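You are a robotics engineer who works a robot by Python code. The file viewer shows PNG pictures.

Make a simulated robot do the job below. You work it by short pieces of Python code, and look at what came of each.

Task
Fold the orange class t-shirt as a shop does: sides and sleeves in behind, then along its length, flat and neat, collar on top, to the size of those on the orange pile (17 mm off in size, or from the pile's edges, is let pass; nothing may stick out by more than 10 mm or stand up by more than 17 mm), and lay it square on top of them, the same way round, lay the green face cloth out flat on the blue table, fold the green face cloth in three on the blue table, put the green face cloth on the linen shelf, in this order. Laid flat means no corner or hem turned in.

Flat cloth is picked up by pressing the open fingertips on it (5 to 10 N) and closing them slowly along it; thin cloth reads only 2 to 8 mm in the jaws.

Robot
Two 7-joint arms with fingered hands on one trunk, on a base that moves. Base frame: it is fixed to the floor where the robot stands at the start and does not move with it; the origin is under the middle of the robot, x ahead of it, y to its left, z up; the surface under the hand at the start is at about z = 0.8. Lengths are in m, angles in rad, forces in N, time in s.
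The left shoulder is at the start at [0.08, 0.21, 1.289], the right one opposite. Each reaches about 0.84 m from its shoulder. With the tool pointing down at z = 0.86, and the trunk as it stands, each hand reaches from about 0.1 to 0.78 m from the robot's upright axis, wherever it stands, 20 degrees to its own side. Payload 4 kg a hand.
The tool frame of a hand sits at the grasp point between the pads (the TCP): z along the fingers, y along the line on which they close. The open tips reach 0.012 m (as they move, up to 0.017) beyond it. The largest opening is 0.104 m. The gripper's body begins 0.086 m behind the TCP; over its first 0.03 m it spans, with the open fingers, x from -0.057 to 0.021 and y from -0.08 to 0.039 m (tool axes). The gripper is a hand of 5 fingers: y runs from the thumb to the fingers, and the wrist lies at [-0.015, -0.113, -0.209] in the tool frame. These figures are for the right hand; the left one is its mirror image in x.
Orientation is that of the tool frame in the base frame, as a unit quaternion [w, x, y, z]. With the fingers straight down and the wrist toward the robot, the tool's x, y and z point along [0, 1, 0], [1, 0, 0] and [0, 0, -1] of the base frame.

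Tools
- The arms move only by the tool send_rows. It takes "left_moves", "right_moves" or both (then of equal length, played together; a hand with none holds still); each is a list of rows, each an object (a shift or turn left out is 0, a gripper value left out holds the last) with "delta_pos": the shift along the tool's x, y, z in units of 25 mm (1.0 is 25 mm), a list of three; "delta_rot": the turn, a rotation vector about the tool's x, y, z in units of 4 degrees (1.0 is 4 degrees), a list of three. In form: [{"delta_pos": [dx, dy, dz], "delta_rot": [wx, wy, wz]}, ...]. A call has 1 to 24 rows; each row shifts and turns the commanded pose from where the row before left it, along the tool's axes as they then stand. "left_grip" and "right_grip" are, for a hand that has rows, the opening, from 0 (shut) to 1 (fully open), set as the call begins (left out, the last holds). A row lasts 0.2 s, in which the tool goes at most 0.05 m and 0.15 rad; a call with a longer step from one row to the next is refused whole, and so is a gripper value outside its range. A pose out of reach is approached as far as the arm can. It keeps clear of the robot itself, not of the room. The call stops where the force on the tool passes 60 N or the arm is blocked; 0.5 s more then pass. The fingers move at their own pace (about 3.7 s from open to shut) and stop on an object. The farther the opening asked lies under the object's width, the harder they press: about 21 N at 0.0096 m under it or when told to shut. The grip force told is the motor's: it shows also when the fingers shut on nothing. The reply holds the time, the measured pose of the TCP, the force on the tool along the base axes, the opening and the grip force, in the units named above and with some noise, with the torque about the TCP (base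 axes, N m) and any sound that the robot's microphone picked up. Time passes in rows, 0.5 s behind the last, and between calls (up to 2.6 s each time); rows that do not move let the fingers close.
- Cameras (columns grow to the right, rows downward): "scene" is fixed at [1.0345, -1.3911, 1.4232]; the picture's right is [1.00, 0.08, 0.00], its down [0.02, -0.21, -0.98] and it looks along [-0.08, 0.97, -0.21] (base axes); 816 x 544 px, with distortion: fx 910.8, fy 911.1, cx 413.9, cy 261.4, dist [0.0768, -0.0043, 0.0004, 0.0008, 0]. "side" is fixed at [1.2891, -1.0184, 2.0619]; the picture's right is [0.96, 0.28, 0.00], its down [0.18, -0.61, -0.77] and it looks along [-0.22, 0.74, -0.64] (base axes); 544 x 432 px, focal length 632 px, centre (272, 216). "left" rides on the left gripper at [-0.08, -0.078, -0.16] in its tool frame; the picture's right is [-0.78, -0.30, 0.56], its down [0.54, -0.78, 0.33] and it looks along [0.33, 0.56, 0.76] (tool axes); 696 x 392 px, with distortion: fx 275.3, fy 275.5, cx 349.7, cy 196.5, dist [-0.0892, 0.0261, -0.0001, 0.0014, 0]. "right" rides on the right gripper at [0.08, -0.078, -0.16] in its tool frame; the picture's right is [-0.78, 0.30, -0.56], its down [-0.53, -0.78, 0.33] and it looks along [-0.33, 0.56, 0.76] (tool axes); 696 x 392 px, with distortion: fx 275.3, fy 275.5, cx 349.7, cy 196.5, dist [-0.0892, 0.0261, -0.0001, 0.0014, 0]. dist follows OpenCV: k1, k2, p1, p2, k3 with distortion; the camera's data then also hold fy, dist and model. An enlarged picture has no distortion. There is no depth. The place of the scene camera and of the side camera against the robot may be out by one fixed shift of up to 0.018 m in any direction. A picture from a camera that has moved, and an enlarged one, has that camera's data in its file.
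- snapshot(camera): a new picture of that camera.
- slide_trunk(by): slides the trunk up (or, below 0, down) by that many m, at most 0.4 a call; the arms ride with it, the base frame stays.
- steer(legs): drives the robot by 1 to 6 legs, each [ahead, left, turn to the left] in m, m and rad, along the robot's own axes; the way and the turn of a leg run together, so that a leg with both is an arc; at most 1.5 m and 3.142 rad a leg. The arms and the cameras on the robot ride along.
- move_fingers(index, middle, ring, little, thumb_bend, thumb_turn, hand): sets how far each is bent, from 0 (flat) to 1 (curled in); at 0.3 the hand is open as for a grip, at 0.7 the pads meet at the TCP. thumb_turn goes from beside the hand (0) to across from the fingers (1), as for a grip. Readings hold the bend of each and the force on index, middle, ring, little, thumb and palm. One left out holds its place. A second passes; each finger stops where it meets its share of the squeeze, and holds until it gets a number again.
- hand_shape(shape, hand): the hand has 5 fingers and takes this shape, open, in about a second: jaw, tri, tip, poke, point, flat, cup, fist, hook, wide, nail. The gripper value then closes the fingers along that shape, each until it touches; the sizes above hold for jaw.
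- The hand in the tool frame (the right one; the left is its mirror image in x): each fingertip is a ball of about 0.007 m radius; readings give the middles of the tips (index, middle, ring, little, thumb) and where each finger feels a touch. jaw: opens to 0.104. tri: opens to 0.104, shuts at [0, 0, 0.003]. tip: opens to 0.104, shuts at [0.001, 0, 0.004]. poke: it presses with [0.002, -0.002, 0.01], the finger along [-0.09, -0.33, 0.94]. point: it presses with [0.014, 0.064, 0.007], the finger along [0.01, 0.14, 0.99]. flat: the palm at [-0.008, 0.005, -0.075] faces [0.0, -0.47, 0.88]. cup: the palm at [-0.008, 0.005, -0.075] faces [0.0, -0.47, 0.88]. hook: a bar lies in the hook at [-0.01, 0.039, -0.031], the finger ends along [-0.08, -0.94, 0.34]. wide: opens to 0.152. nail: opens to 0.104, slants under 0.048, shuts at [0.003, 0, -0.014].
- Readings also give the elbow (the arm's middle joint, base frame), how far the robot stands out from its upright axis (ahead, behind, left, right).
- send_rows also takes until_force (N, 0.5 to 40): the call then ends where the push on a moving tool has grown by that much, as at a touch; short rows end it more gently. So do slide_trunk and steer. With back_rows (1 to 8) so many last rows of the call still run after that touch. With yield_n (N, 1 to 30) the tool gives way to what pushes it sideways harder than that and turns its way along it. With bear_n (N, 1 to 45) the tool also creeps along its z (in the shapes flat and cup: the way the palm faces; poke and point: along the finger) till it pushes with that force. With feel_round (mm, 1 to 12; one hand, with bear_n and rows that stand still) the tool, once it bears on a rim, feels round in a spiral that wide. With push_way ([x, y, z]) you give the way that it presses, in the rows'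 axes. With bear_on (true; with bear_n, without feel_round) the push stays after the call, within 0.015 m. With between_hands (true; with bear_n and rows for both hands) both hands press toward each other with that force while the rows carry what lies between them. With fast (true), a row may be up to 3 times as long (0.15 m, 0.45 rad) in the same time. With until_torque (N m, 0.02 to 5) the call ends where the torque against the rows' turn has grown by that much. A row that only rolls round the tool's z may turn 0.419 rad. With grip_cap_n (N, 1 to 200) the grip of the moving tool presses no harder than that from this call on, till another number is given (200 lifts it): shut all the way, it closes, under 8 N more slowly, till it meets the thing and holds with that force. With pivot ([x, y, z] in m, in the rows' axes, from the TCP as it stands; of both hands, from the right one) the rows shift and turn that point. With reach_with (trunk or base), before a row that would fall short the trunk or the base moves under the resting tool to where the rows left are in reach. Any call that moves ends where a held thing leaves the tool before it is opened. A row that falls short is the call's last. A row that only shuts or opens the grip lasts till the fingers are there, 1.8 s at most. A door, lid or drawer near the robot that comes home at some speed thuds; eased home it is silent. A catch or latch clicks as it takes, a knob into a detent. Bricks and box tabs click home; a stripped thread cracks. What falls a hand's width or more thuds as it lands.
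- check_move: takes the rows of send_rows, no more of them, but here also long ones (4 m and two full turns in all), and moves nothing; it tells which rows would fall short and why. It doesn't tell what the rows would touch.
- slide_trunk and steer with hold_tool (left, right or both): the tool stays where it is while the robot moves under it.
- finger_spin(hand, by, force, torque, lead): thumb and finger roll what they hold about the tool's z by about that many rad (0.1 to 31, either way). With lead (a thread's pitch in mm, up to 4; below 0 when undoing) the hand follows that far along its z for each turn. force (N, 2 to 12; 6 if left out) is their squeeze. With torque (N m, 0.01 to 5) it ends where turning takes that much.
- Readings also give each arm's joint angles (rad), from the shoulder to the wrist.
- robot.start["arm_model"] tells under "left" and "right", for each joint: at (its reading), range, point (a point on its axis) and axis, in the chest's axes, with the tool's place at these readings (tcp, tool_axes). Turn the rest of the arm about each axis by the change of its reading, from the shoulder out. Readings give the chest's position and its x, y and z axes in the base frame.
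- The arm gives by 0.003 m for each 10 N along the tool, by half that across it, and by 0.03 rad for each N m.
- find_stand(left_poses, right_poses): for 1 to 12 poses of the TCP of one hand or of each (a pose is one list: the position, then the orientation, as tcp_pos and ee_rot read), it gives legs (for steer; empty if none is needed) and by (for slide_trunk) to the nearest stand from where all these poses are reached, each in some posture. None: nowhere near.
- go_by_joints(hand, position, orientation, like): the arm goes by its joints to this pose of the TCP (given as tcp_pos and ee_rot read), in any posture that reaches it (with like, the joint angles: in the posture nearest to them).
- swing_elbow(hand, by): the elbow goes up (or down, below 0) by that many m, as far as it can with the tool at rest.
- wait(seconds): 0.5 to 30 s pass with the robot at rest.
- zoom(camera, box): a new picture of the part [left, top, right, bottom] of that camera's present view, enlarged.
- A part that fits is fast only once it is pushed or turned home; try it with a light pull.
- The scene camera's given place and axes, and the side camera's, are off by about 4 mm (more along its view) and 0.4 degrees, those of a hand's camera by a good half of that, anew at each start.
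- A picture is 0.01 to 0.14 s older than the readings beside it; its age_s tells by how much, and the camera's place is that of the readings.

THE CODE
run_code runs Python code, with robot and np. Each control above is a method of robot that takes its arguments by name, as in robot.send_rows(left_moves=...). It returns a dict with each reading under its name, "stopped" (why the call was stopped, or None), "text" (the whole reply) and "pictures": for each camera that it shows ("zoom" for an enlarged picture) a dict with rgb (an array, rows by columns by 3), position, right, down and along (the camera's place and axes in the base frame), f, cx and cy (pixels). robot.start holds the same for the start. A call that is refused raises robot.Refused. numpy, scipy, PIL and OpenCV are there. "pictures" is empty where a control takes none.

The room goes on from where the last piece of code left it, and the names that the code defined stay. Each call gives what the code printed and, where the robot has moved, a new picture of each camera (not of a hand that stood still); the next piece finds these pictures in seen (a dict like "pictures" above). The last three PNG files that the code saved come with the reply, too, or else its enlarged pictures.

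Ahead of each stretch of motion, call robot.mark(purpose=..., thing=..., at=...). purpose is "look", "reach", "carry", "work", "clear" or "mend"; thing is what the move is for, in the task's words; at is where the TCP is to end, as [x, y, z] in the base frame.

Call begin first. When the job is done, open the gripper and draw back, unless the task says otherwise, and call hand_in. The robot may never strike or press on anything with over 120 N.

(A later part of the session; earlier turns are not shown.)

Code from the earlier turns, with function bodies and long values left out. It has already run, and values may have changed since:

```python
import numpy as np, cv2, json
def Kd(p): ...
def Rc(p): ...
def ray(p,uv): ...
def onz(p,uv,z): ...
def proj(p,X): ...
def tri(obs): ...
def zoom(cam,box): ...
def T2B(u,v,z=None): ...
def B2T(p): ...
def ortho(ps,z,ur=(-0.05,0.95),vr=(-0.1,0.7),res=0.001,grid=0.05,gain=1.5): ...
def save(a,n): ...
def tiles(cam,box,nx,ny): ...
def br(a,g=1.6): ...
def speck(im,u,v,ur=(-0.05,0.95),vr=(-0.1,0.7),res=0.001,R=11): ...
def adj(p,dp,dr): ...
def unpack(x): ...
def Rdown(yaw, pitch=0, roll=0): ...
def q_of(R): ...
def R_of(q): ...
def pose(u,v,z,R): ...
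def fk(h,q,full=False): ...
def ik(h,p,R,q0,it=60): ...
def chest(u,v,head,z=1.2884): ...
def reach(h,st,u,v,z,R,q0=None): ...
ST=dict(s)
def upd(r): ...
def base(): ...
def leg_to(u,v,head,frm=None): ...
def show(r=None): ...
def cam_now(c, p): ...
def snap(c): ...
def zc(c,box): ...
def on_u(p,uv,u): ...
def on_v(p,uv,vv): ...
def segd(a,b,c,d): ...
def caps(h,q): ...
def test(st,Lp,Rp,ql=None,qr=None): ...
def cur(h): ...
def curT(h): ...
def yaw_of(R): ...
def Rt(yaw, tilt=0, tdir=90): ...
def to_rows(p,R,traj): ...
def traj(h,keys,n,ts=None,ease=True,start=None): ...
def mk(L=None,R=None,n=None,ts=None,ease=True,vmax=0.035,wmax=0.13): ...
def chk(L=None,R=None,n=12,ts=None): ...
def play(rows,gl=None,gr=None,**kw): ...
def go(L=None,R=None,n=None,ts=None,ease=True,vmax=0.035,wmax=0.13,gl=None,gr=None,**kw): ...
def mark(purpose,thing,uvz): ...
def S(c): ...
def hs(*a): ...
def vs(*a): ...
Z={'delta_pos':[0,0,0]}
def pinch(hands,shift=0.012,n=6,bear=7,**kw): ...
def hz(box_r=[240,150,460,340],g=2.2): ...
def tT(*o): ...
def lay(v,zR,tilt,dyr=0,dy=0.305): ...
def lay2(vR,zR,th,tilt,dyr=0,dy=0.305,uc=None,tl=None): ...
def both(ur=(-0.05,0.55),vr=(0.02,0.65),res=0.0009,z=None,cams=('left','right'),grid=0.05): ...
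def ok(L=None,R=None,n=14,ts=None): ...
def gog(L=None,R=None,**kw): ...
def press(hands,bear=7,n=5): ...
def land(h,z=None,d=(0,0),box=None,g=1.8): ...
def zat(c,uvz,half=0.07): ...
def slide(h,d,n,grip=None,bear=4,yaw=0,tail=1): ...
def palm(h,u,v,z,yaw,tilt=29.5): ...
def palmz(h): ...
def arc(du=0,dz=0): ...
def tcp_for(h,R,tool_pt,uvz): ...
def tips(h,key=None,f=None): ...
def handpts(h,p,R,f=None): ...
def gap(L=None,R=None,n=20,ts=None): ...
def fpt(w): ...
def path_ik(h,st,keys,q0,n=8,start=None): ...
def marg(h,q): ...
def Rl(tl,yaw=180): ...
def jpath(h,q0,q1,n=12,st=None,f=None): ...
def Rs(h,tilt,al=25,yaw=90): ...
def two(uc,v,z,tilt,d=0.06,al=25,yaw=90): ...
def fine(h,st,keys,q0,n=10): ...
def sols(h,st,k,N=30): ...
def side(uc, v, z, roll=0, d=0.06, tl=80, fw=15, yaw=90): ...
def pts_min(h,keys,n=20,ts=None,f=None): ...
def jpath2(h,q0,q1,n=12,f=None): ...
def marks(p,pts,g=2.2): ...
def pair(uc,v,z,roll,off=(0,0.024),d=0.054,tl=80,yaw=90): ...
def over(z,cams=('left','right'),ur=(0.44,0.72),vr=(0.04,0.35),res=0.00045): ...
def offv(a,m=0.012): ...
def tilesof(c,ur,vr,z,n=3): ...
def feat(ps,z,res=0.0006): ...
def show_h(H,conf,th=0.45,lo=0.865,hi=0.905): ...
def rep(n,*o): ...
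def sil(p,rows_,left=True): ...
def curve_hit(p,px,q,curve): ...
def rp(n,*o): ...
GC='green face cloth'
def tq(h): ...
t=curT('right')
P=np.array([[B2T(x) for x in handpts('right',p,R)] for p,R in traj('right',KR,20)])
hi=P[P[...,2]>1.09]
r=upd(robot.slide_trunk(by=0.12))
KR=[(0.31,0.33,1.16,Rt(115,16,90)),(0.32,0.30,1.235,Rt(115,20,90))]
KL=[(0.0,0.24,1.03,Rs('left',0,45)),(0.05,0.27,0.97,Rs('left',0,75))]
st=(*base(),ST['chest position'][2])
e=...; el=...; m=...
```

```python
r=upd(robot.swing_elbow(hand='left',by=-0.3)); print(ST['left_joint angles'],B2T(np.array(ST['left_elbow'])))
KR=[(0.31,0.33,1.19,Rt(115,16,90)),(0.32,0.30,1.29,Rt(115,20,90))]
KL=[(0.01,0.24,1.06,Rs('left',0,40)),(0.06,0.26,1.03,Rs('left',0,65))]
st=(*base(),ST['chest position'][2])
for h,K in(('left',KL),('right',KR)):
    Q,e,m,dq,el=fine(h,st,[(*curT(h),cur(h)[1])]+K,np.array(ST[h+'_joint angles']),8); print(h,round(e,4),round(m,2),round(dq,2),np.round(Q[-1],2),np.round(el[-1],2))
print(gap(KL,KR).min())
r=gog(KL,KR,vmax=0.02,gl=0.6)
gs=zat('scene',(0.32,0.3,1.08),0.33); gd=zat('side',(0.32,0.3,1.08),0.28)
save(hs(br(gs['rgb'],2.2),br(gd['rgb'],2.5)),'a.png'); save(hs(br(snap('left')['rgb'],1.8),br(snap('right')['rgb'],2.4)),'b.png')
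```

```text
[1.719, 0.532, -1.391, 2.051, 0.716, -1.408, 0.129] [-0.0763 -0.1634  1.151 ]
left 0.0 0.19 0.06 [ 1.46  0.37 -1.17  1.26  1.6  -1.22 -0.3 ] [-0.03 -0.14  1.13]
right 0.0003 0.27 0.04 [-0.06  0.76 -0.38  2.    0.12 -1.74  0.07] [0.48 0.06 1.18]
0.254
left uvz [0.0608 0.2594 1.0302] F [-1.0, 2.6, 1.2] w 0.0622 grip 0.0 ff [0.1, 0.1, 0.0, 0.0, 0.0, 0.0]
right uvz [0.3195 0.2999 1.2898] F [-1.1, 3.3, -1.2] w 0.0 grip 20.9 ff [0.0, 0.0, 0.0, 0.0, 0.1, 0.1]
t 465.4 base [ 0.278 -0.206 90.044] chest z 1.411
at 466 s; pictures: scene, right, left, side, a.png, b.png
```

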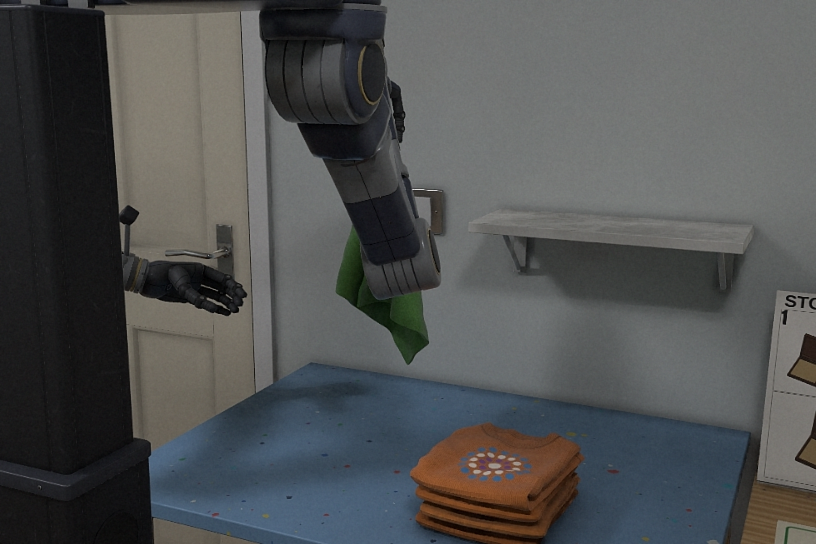

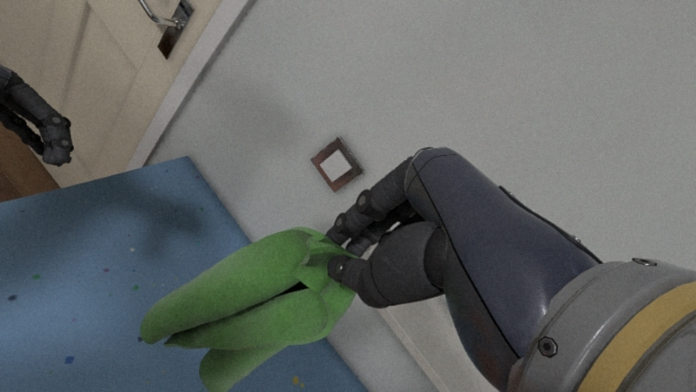

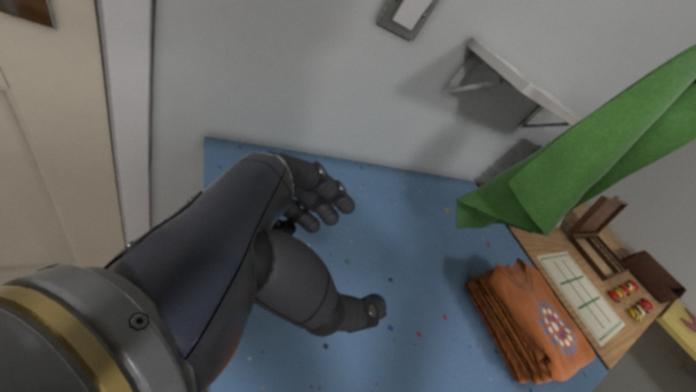

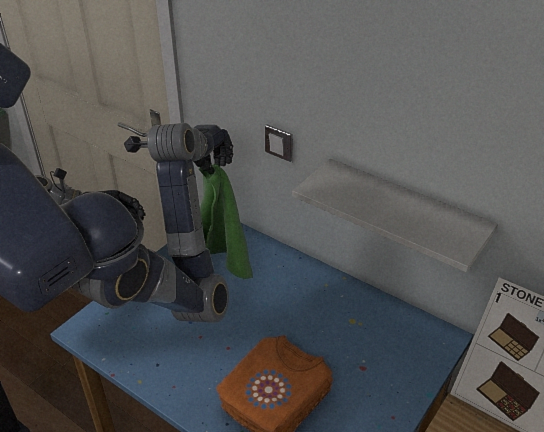

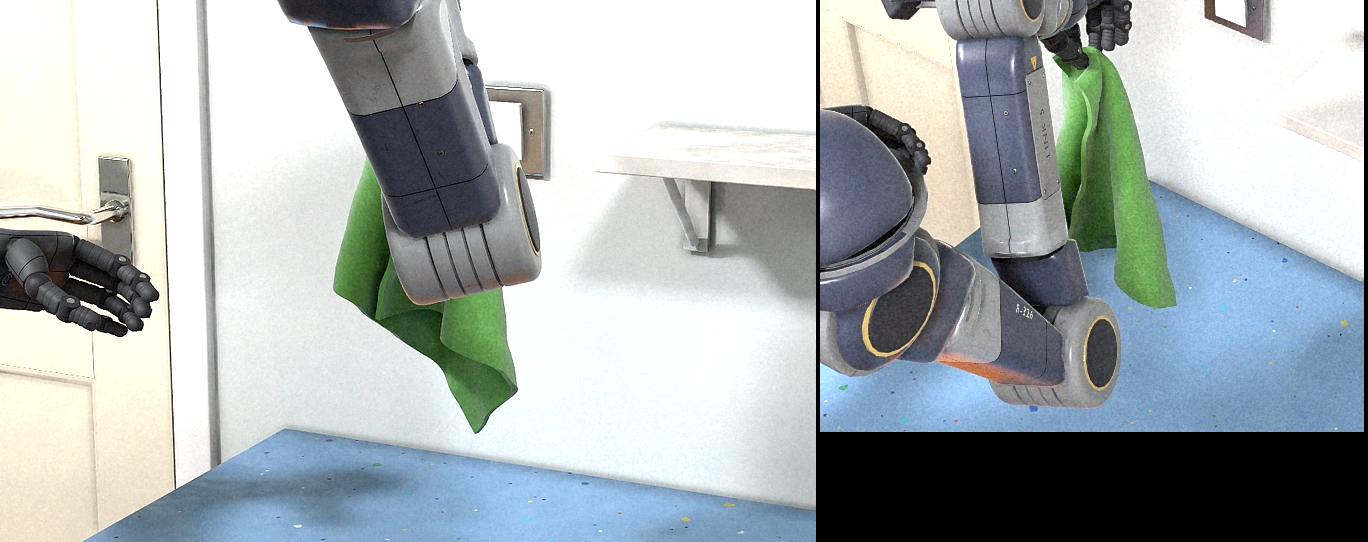

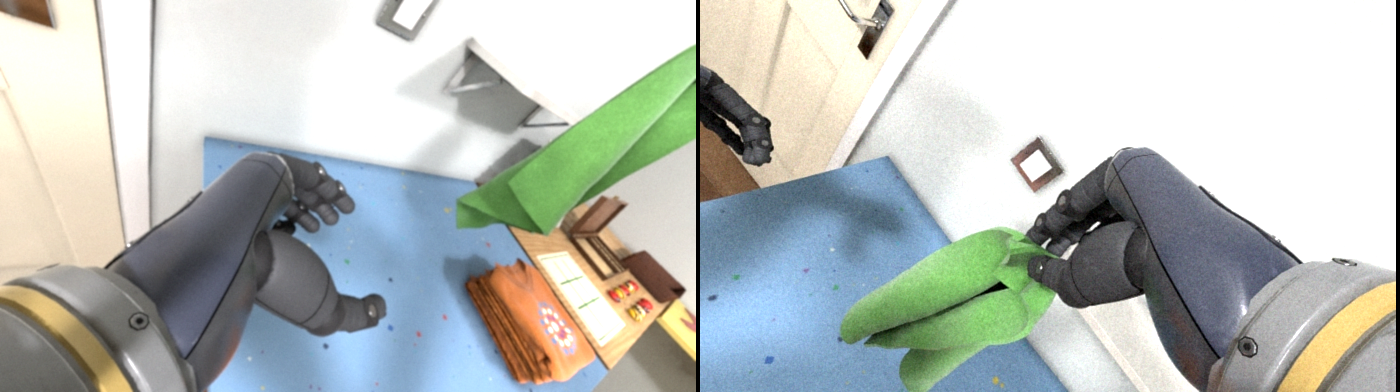

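```python
gl_=zc('left',[440,40,696,250]); gr_=zc('right',[125,215,375,392]); gs=zc('scene',[310,215,470,375]); gd=zc('side',[185,155,285,290])
save(hs(br(gl_['rgb'],1.7),br(gr_['rgb'],2.2)),'a.png'); save(hs(br(gs['rgb'],2.2),br(gd['rgb'],2.5)),'b.png')
```

```text
at 466 s; pictures: a.png, b.png
```

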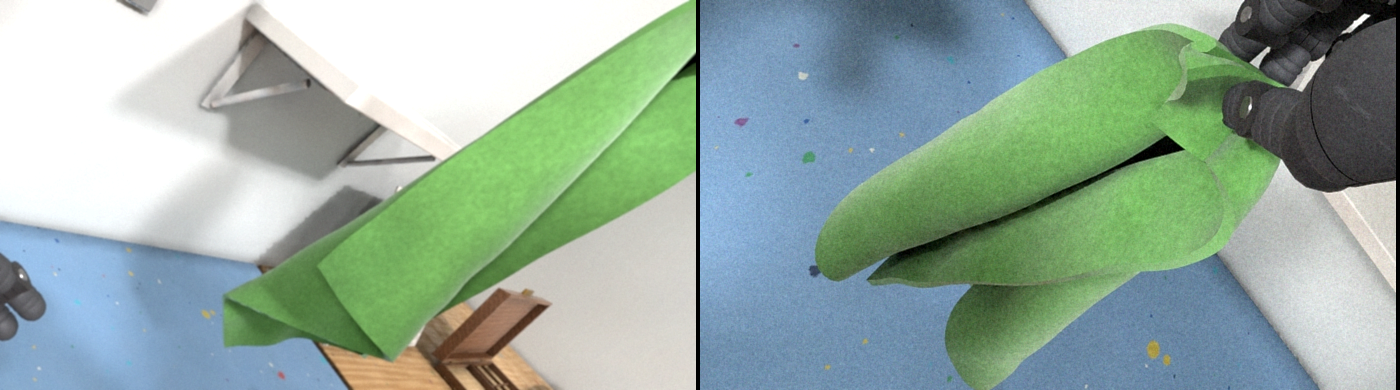

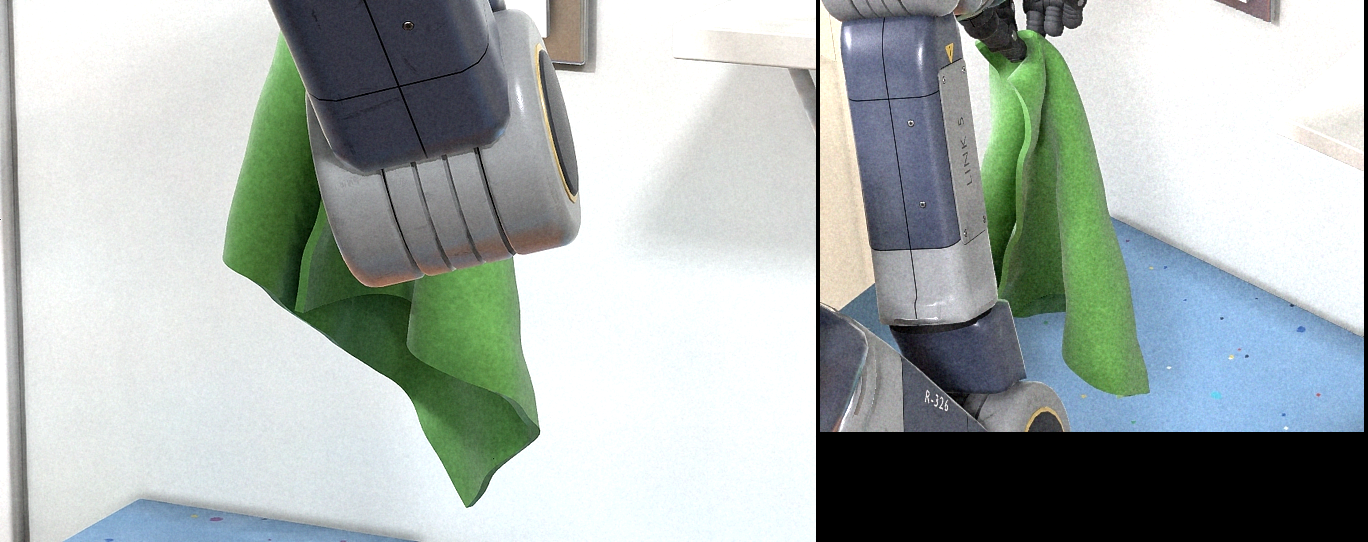

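```python
rp('C',(gl_,(225,295)),(gs,(470,506)))
rp('fold btm',(gl_,(392,360)),(gs,(223,260)))
rp('fold btm2',(gl_,(392,360)),(gr_,(130,279)))
rp('B?scene',(gl_,(320,265)),(gs,(223,260)))
rp('D',(gr_,(168,283)),(gs,(297,310)))
rp('D left',(gr_,(168,283)),(gl_,(400,352)))
rp('right fold',(gs,(539,432)),(gd,(330,392)))
for u in(0.23,0.25,0.27,0.29):
    X=on_u(gl_,(320,265),u); print('B on u',np.round(X,3),round(np.linalg.norm(X-curT('right')),3),np.round(proj(gs,T2B(*X))[0]),np.round(proj(gr_,T2B(*X))[0]),np.round(proj(gd,T2B(*X))[0]))
print(B2T(gl_['position']),B2T(gr_['position']))
```

```text
C          [0.356 0.373 0.946] [19.8, 19.8]
fold btm   [0.281 0.243 1.071] [3.0, 3.0]
fold btm2  [0.297 0.246 1.064] [0.7, 0.7]
B?scene    [0.254 0.3   1.07 ] [11.1, 11.1]
D          [0.311 0.261 1.05 ] [0.3, 0.3]
D left     [0.31  0.252 1.067] [2.9, 2.9]
right fold [0.406 0.326 0.985] [0.4, 0.4]
B on u [0.23  0.293 1.087] 0.221 [179. 199.] [160.  89.] [116. 220.]
B on u [0.25  0.301 1.081] 0.22 [224. 212.] [195. 116.] [143. 231.]
B on u [0.27  0.31  1.075] 0.22 [269. 225.] [228. 140.] [171. 242.]
B on u [0.29  0.318 1.069] 0.223 [314. 238.] [258. 163.] [199. 253.]
[-0.0495  0.1803  1.1722] [0.279  0.1477 1.4044]
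at 466 s; pictures: none, as the robot has not moved
```

```python
KR=[(0.33,0.31,1.29,Rt(192,15,150))]
KL=[(0.17,0.255,1.085,Rs('left',0,85))]
st=(*base(),ST['chest position'][2])
for h,K in(('left',KL),('right',KR)):
    Q,e,m,dq,el=fine(h,st,[(*curT(h),cur(h)[1])]+K,np.array(ST[h+'_joint angles']),12); print(h,round(e,4),round(m,2),round(dq,2),np.round(Q[-1],2),np.round(el[-1],2))
print(gap(KL,KR).min())
mark('reach',GC,(0.33,0.26,1.09))
r=gog(KL,KR,vmax=0.02,wmax=0.11,gl=0.036/0.104)
gl_=zat('left',(0.32,0.28,1.09),0.16); gr_=zat('right',(0.32,0.28,1.12),0.17); gs=zc('scene',[310,215,470,375]); gd=zc('side',[165,155,285,290])
save(hs(br(gl_['rgb'],1.7),br(gr_['rgb'],2.2)),'a.png'); save(hs(br(gs['rgb'],2.2),br(gd['rgb'],2.5)),'b.png')
```

```text
left 0.0003 0.39 0.03 [ 1.48  0.09 -1.2   1.39  1.64 -1.21 -0.18] [ 0.05 -0.15  1.11]
right 0.0 0.05 0.13 [ 0.12  1.07 -0.23  1.29  1.22 -1.96 -1.12] [0.52 0.12 1.25]
0.245
left uvz [0.1689 0.254  1.0855] F [-3.3, 3.7, 1.2] w 0.0347 grip 0.1 ff [0.0, 0.0, 0.1, 0.0, 0.0, 0.0]
right uvz [0.3289 0.3098 1.29  ] F [-1.0, 0.2, 0.9] w 0.0 grip 20.6 ff [0.0, 0.0, 0.1, 0.0, 0.1, 0.1]
t 469.9 base [ 0.278 -0.206 90.044] chest z 1.4117
at 470 s; pictures: scene, right, left, side, a.png, b.png
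```

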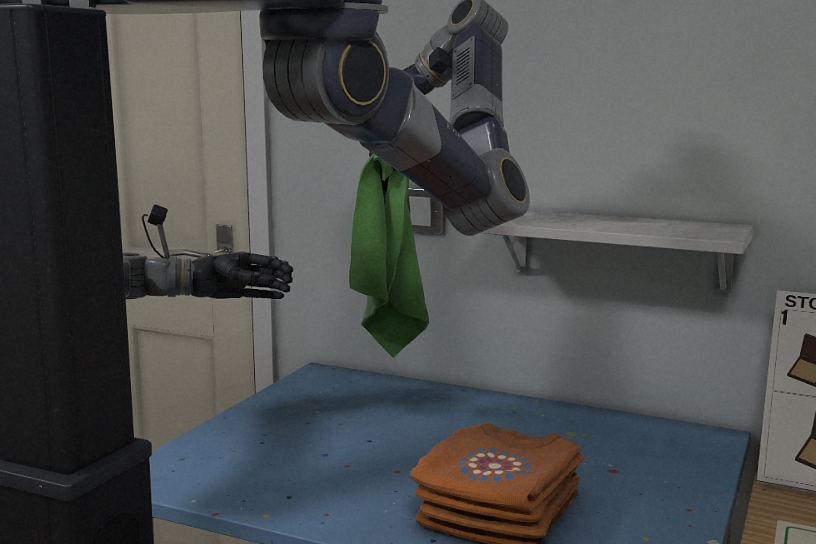

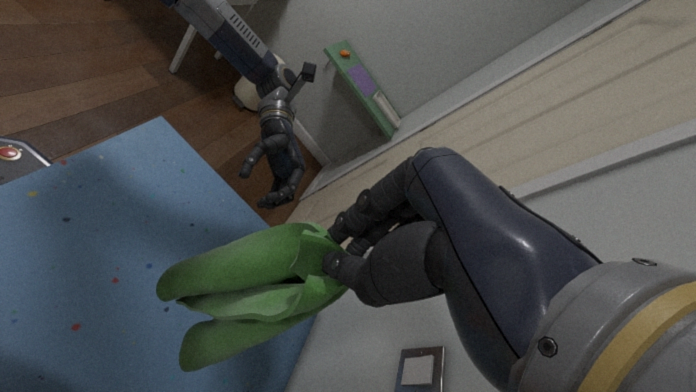

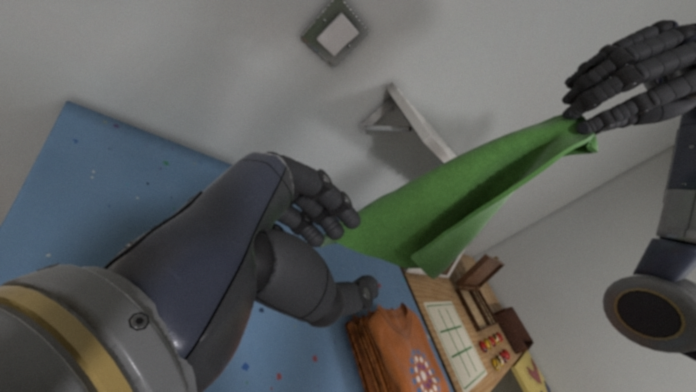

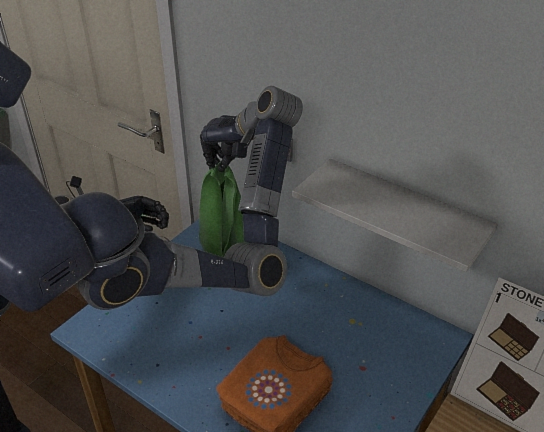

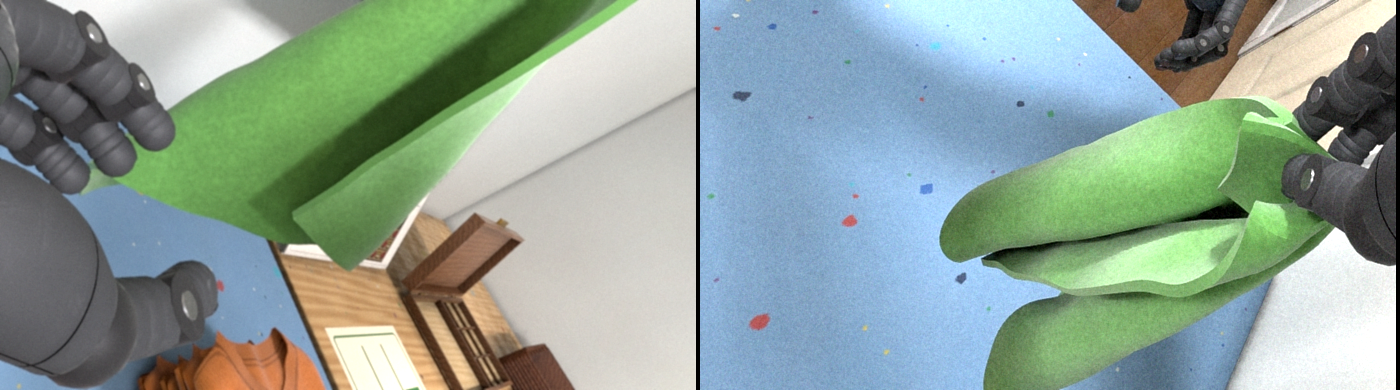

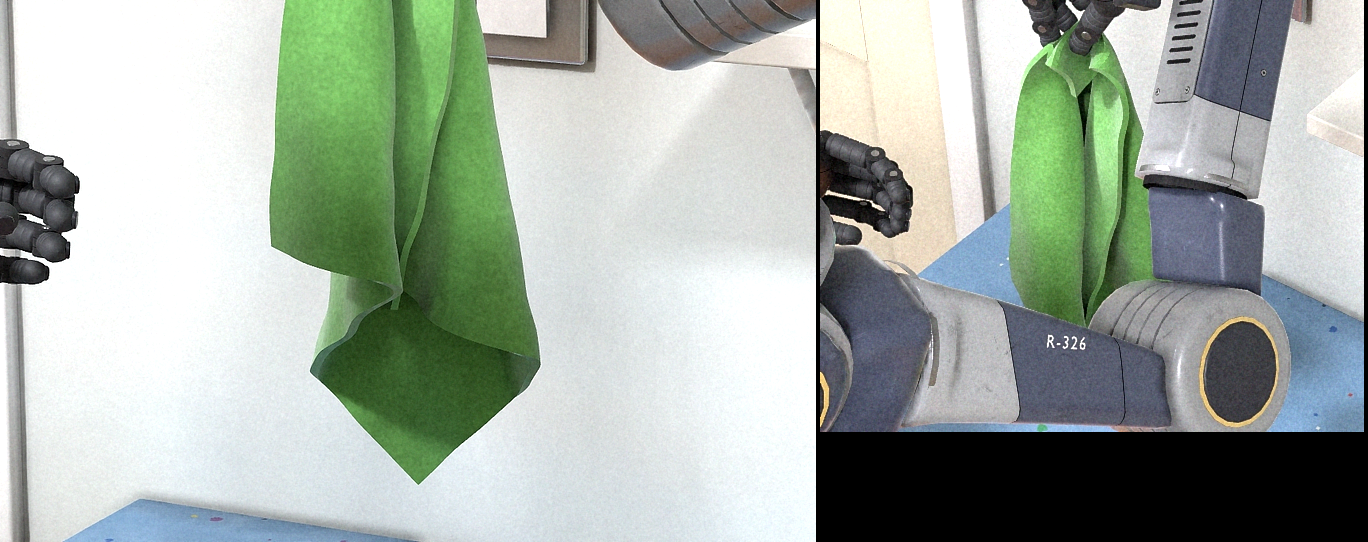

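```python
B=rp('B',(gl_,(294,214)),(gs,(271,246)))
rp('btm mid',(gl_,(348,268)),(gs,(345,272)))
print('hem up',curve_hit(gs,(274,170),gl_,[(294,212),(380,155),(450,108),(540,55)]))
print('btm 25',curve_hit(gs,(305,260),gl_,[(294,214),(320,242),(348,268)]))
rp('rear fold',(gl_,(122,183)),(gs,(311,373)))
rp('C',(gl_,(88,190)),(gs,(418,484)))
```

```text
B          [0.292 0.271 1.075] [0.6, 0.6]
btm mid    [0.341 0.251 1.072] [1.9, 1.9]
hem up (array([0.293, 0.274, 1.112]), 0.2)
btm 25 (array([0.308, 0.276, 1.069]), 0.4)
rear fold  [0.281 0.33  0.997] [0.4, 0.4]
C          [0.323 0.365 0.938] [1.8, 1.8]
at 470 s; pictures: none, as the robot has not moved
```

```python
RB=Rs('left',0,85,80)
r=gog([(0.26,0.276,1.096,RB),(0.309,0.269,1.094,RB)],None,vmax=0.018,ts=[0.55,1])
im1=br(zc('left',[290,170,470,340])['rgb'],1.8)
r=upd(robot.send_rows(left_moves=[Z]*7,left_grip=0.0)); show(r)
save(hs(im1,br(zc('left',[290,170,470,340])['rgb'],1.8)),'a.png'); save(br(zc('scene',[310,215,470,375])['rgb'],2.2),'b.png')
```

```text
left uvz [0.3103 0.2691 1.0946] F [-2.7, 1.7, 1.0] w 0.0347 grip 0.1 ff [0.0, 0.0, 0.0, 0.0, 0.0, 0.1]
right uvz [0.3293 0.3098 1.2901] F [-1.3, 0.6, 0.6] w 0.0 grip 20.7 ff [0.0, 0.0, 0.1, 0.1, 0.1, 0.1]
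t 473.0 base [ 0.278 -0.206 90.044] chest z 1.4117
left uvz [0.3099 0.2693 1.0947] F [-2.7, 1.4, 1.0] w 0.0 grip 21.5 ff [0.0, 0.1, 0.0, 0.0, 0.0, 0.1]
right uvz [0.3292 0.3098 1.2901] F [-1.4, 0.7, 0.7] w 0.0 grip 21.4 ff [0.0, 0.1, 0.0, 0.0, 0.0, 0.0]
t 476.3 base [ 0.278 -0.206 90.044] chest z 1.4117
at 477 s; pictures: scene, left, side, a.png, b.png
```

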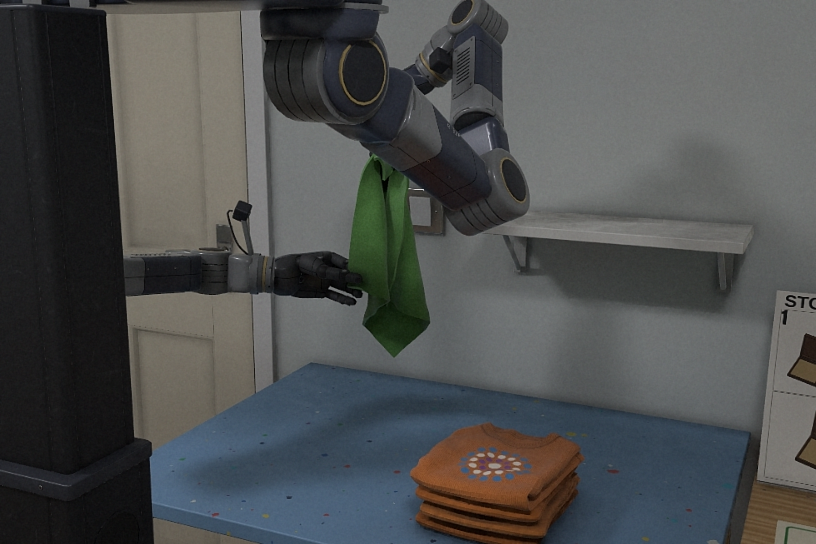

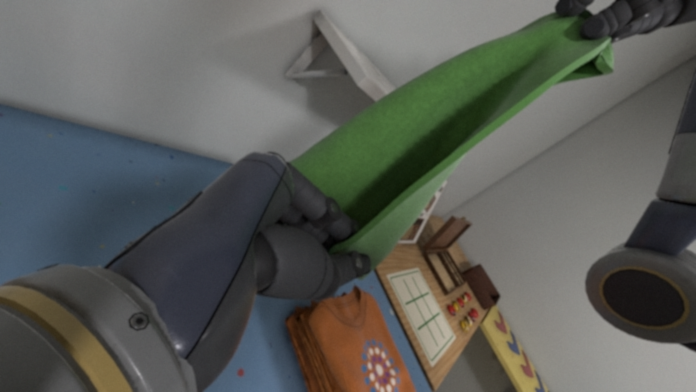

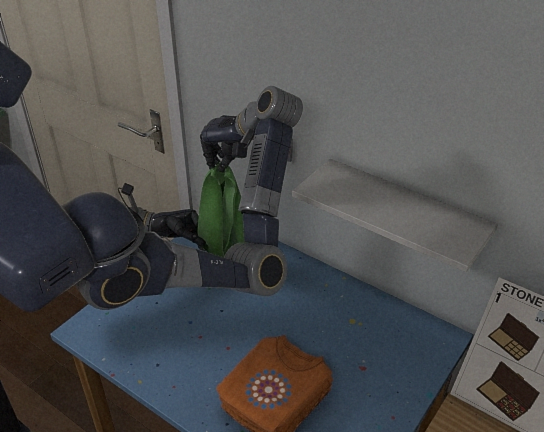

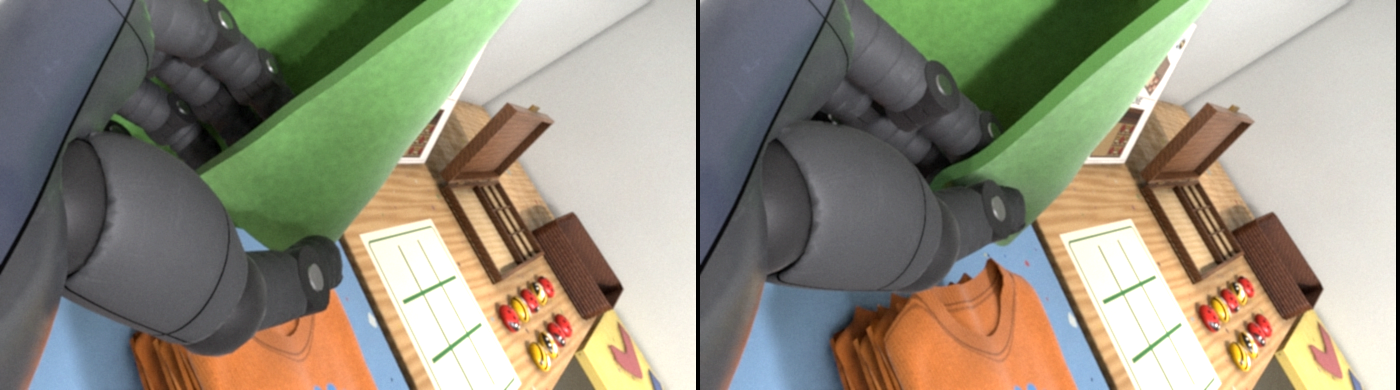

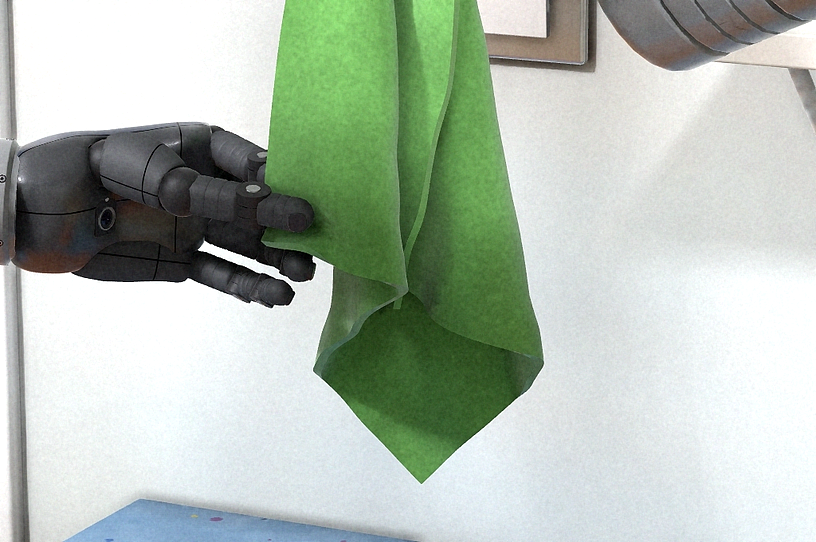

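```python
def circ(th,c=(0.275,0.295,1.2),d=0.098):
    a=np.radians(th); return (c[0]-d*np.cos(a),c[1],c[2]-d*np.sin(a)),(c[0]+d*np.cos(a),c[1],c[2]+d*np.sin(a))
KL=[(*circ(50)[0],Rs('left',0,62,85)),(*circ(0)[0],Rs('left',8,22,90))]
KR=[(*circ(50)[1],Rt(180,15,160)),(*circ(0)[1],Rt(165,22,160))]
st=(*base(),ST['chest position'][2])
for h,K in(('left',KL),('right',KR)):
    Q,e,m,dq,el=fine(h,st,[(*curT(h),cur(h)[1])]+K,np.array(ST[h+'_joint angles']),8); print(h,round(e,4),round(m,2),round(dq,2),np.round(Q[-1],2),np.round(el[-1],2))
print(gap(KL,KR,ts=[0.42,1]).min(), max(np.linalg.norm(a[0]-b[0]) for a,b in zip(traj('left',KL,20,[0.42,1]),traj('right',KR,20,[0.42,1]))))
mark('work',GC,KL[-1][:3])
r=gog(KL,KR,ts=[0.42,1],vmax=0.02)
gs=zat('scene',(0.3,0.3,1.06),0.33); gd=zat('side',(0.3,0.3,1.06),0.28)
save(hs(br(gs['rgb'],2.0),br(gd['rgb'],2.3)),'a.png')
```

```text
left 0.0 0.56 0.11 [ 0.9   0.91 -1.29  2.    0.65 -1.26  0.94] [-0.13  0.    1.22]
right 0.0003 0.2 0.05 [ 0.48  0.67 -0.45  1.57  1.26 -1.62 -0.92] [0.58 0.02 1.17]
0.17 0.19932170451314327
left uvz [0.177  0.2948 1.1995] F [-1.2, -0.3, -0.8] w 0.0 grip 20.9 ff [0.1, 0.0, 0.0, 0.1, 0.1, 0.0]
right uvz [0.3731 0.2942 1.2002] F [-0.5, 0.9, 1.3] w 0.0 grip 21.1 ff [0.1, 0.0, 0.0, 0.0, 0.1, 0.0]
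t 480.0 base [ 0.278 -0.206 90.044] chest z 1.4115
at 480 s; pictures: scene, right, left, side, a.png
```

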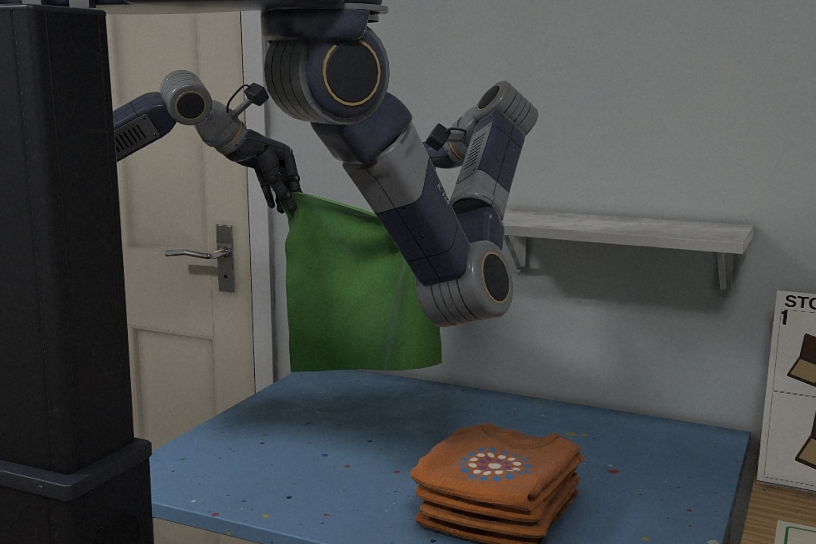

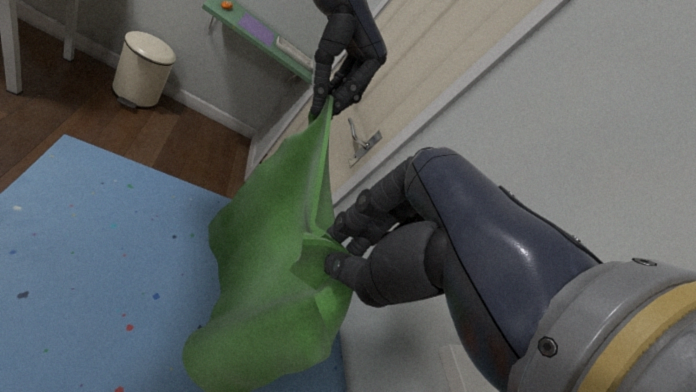

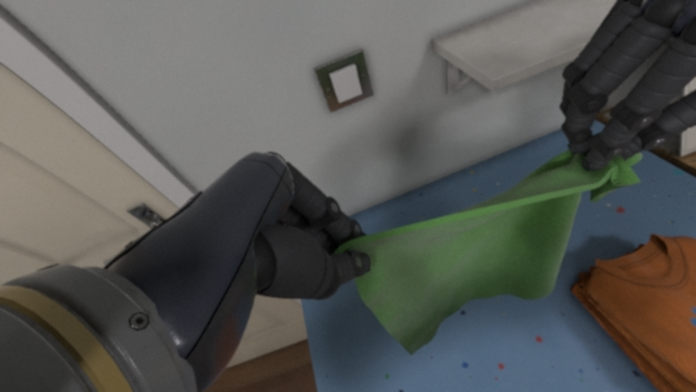

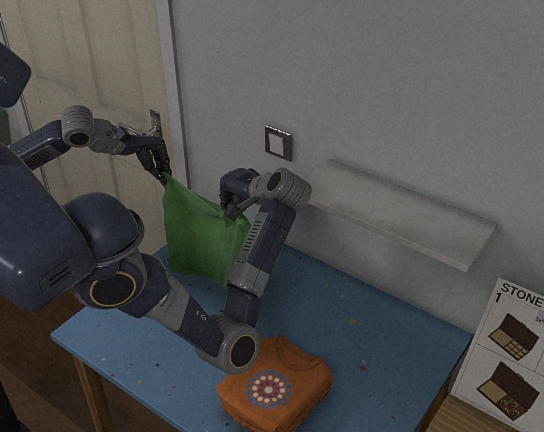

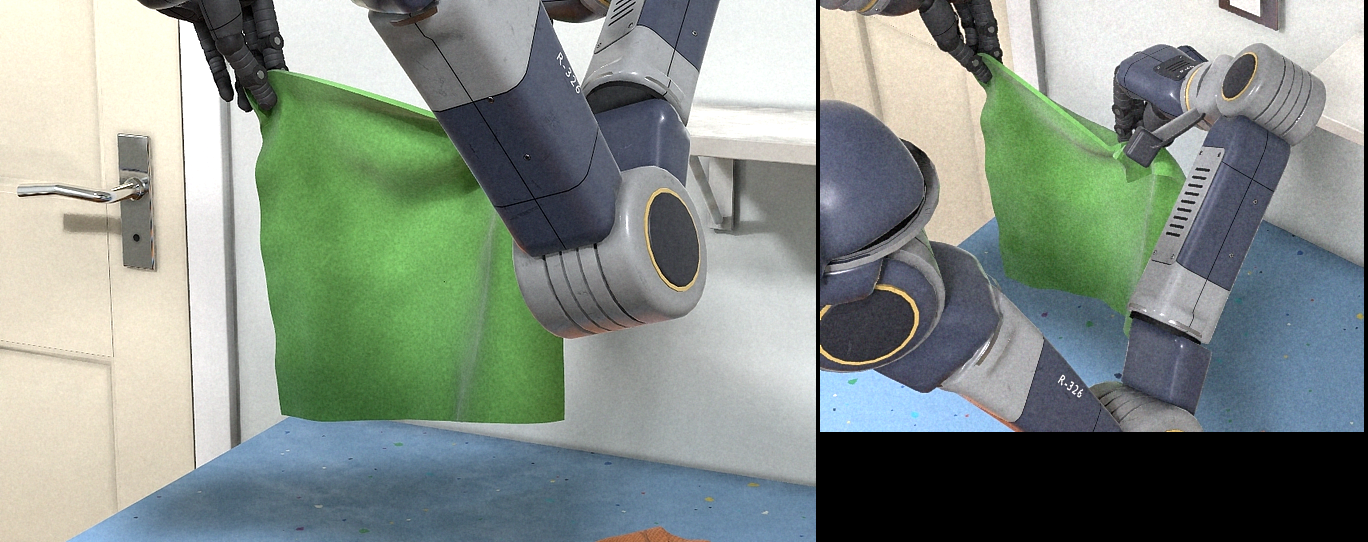

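```python
show()
a=snap('scene');b=snap('side')
save(hs(br(zat('scene',(0.28,0.29,1.03),0.33)['rgb'],1.5),br(zat('side',(0.28,0.29,1.0),0.35)['rgb'],1.5)),'a.png')
save(hs(br(snap('left')['rgb'],1.5),br(snap('right')['rgb'],1.8)),'b.png')
save(hs(a['rgb'],b['rgb']),'c.png')
```

```text
left uvz [0.177  0.2948 1.1995] F [-1.2, -0.3, -0.8] w 0.0 grip 20.9 ff [0.1, 0.0, 0.0, 0.1, 0.1, 0.0]
right uvz [0.3731 0.2942 1.2002] F [-0.5, 0.9, 1.3] w 0.0 grip 21.1 ff [0.1, 0.0, 0.0, 0.0, 0.1, 0.0]
t 480.0 base [ 0.278 -0.206 90.044] chest z 1.4115
at 484 s; pictures: a.png, b.png, c.png
```

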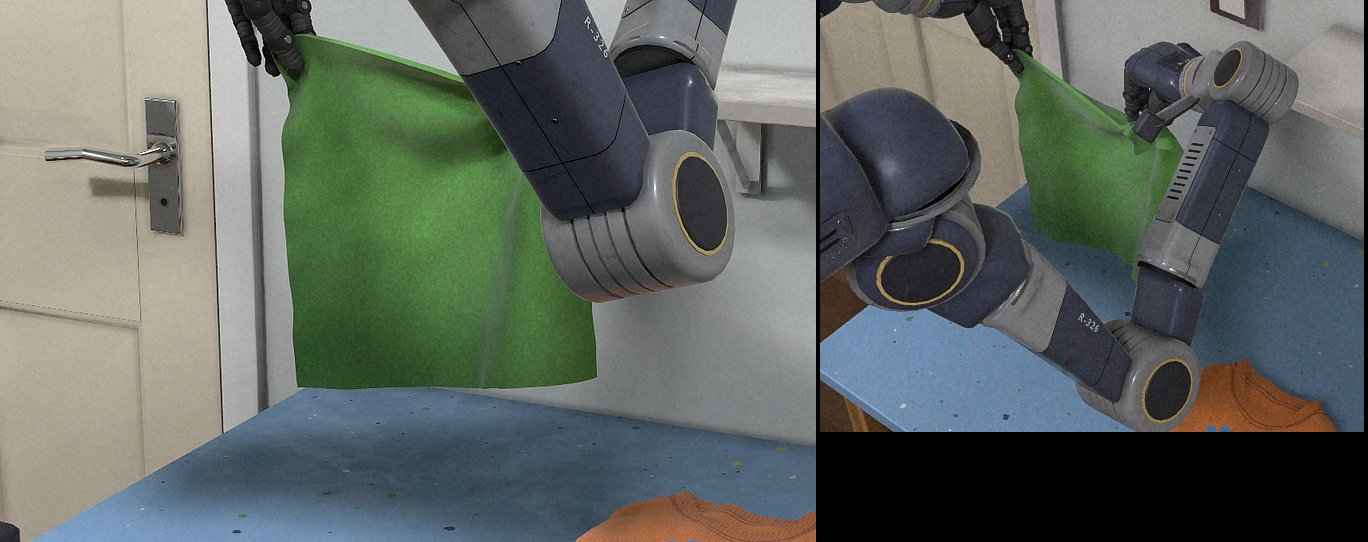

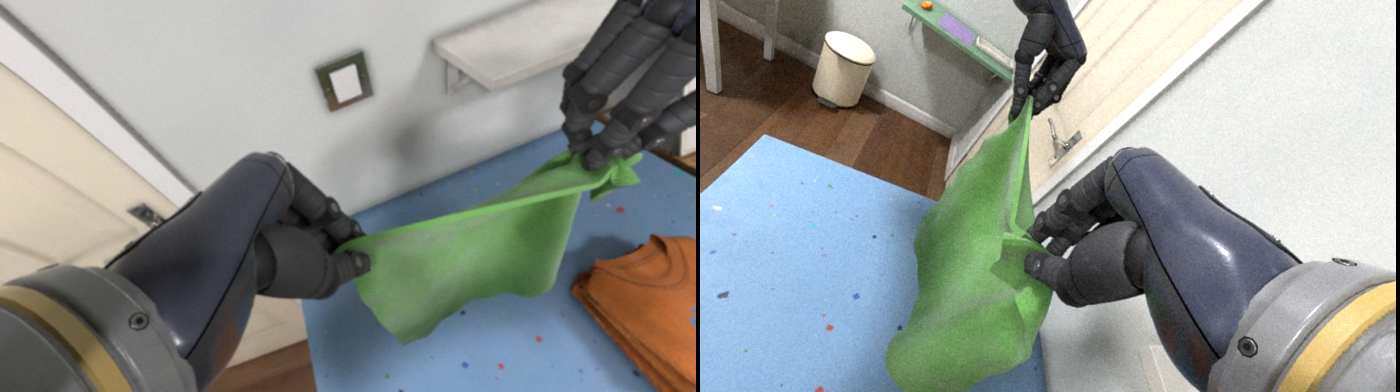

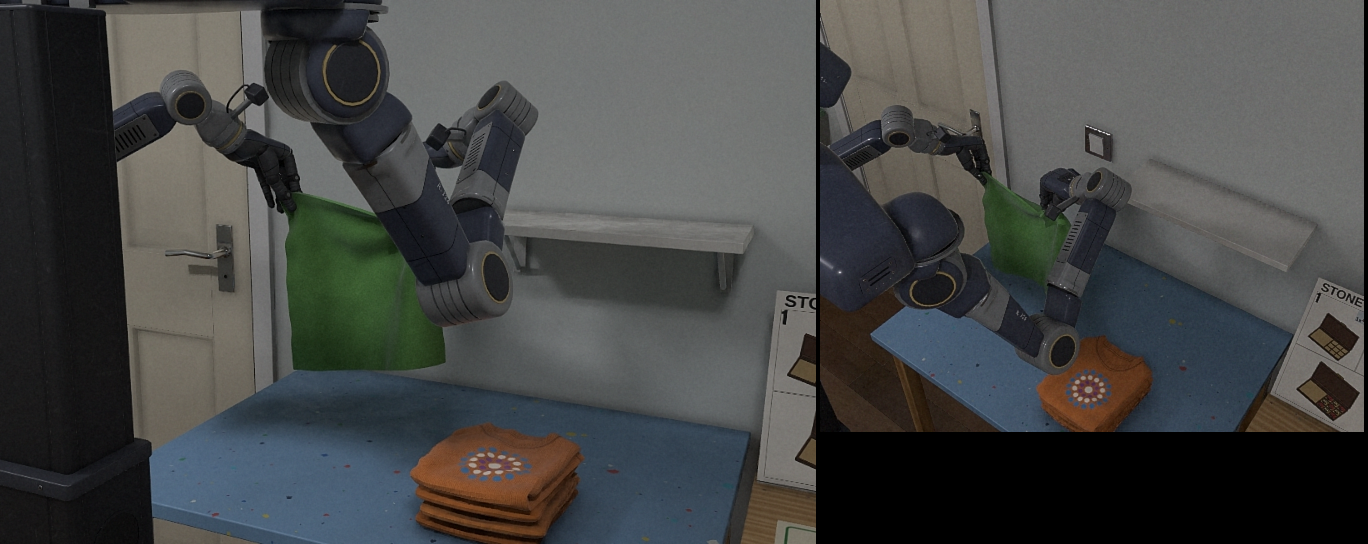

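```python
pL=zc('left',[330,130,660,360]); pR=zc('right',[150,130,420,392]); pS=zat('scene',(0.33,0.29,1.0),0.22); pD=zat('side',(0.33,0.29,1.0),0.22)
save(hs(br(pL['rgb'],1.4),br(pR['rgb'],1.6)),'a.png'); save(hs(br(pS['rgb'],1.6),br(pD['rgb'],1.6)),'b.png')
print(pL['rgb'].shape,pR['rgb'].shape,pS['rgb'].shape,pD['rgb'].shape)
for p in (pL,pR,pS,pD): print(B2T(np.array(p['position'])))
```

```text
(390, 696, 3) (390, 696, 3) (542, 816, 3) (432, 544, 3)
[0.1917 0.192  1.3661]
[0.4759 0.1783 1.3175]
[ 0.979  -0.9533  1.4203]
[ 1.0912 -0.5168  2.063 ]
at 485 s; pictures: a.png, b.png
```

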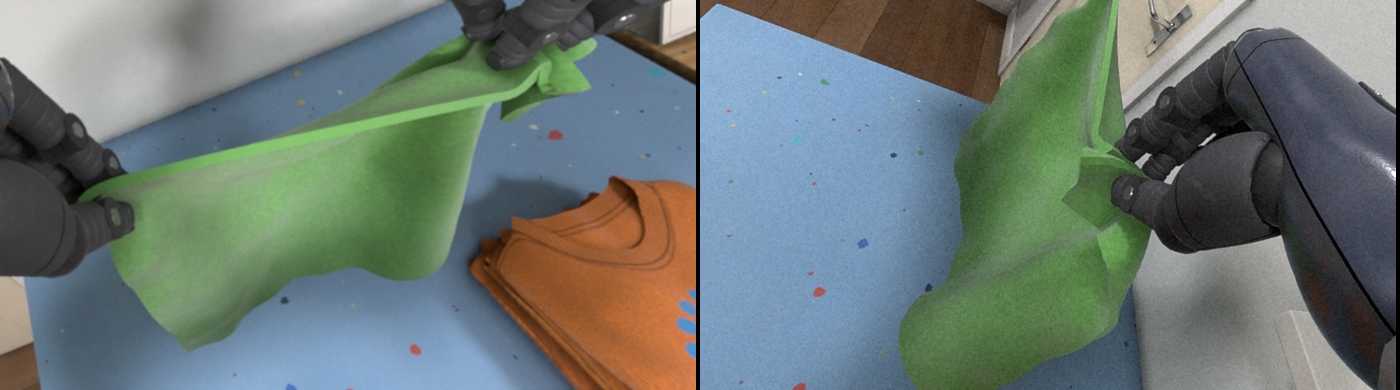

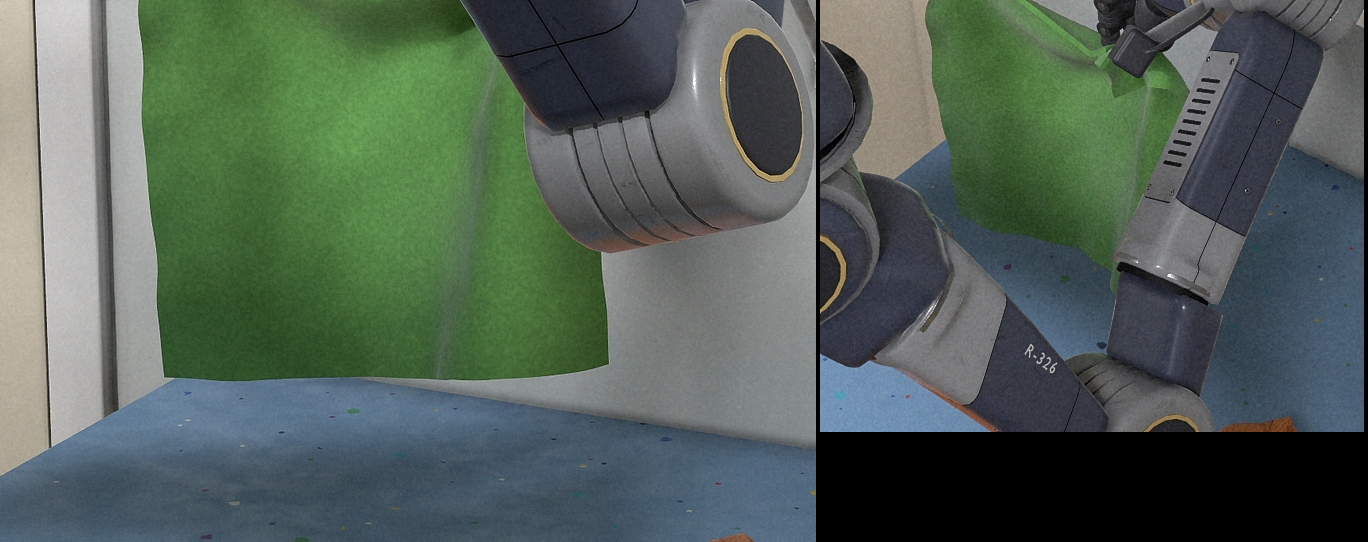

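```python
rp('C',(pL,(190,350)),(pS,(164,376)))
rp('D?',(pR,(412,328)),(pS,(608,363)))
rp('D?2',(pR,(390,345)),(pS,(608,363)))
hem=[(164,376),(230,380),(300,379),(370,377),(440,379),(500,379),(550,374),(580,369),(608,363)]
for px in [(220,340),(250,308),(290,281),(350,268),(400,279),(430,277),(445,262)]:
    print('L',px,curve_hit(pL,px,pS,hem))
for px in [(256,165),(262,230),(250,278),(215,300),(200,340),(210,380),(300,388),(330,366),(380,348),(412,328)]:
    print('R',px,curve_hit(pR,px,pS,hem))
rp('A',(pL,(503,122)),(pR,(362,200)))
rp('A',(pL,(592,88)),(pR,(397,228)))
save(br(zc('right',[230,150,400,340])['rgb'],1.8),'a.png'); save(br(zc('left',[520,125,670,235])['rgb'],1.5),'b.png')
```

```text
C          [0.178 0.281 0.921] [0.1, 0.1]
D?         [0.35  0.524 0.88 ] [2.4, 2.4]
D?2        [0.372 0.476 0.898] [3.9, 3.9]
L (220, 340) (array([0.206, 0.279, 0.925]), 0.1)
L (250, 308) (array([0.243, 0.295, 0.925]), 0.2)
L (290, 281) (array([0.286, 0.302, 0.93 ]), 0.3)
L (350, 268) (array([0.336, 0.292, 0.94 ]), 0.1)
L (400, 279) (array([0.361, 0.268, 0.951]), 0.2)
L (430, 277) (array([0.38 , 0.261, 0.956]), 0.1)
L (445, 262) (array([0.397, 0.267, 0.957]), 0.1)
R (256, 165) (array([0.211, 0.284, 0.924]), 0.2)
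R (262, 230) (array([0.286, 0.302, 0.93 ]), 0.1)
R (250, 278) (array([0.336, 0.298, 0.938]), 0.2)
R (215, 300) (array([0.36 , 0.271, 0.95 ]), 0.3)
R (200, 340) (array([0.39 , 0.266, 0.955]), 0.1)
R (210, 380) (array([0.414, 0.279, 0.957]), 0.2)
R (300, 388) (array([0.418, 0.355, 0.941]), 0.1)
R (330, 366) (array([0.401, 0.388, 0.928]), 0.1)
R (380, 348) (array([0.378, 0.459, 0.904]), 2.5)
R (412, 328) (array([0.35 , 0.524, 0.88 ]), 2.4)
A          [0.369 0.279 1.153] [1.1, 1.1]
A          [0.395 0.275 1.176] [7.7, 7.7]
at 485 s; pictures: a.png, b.png
```

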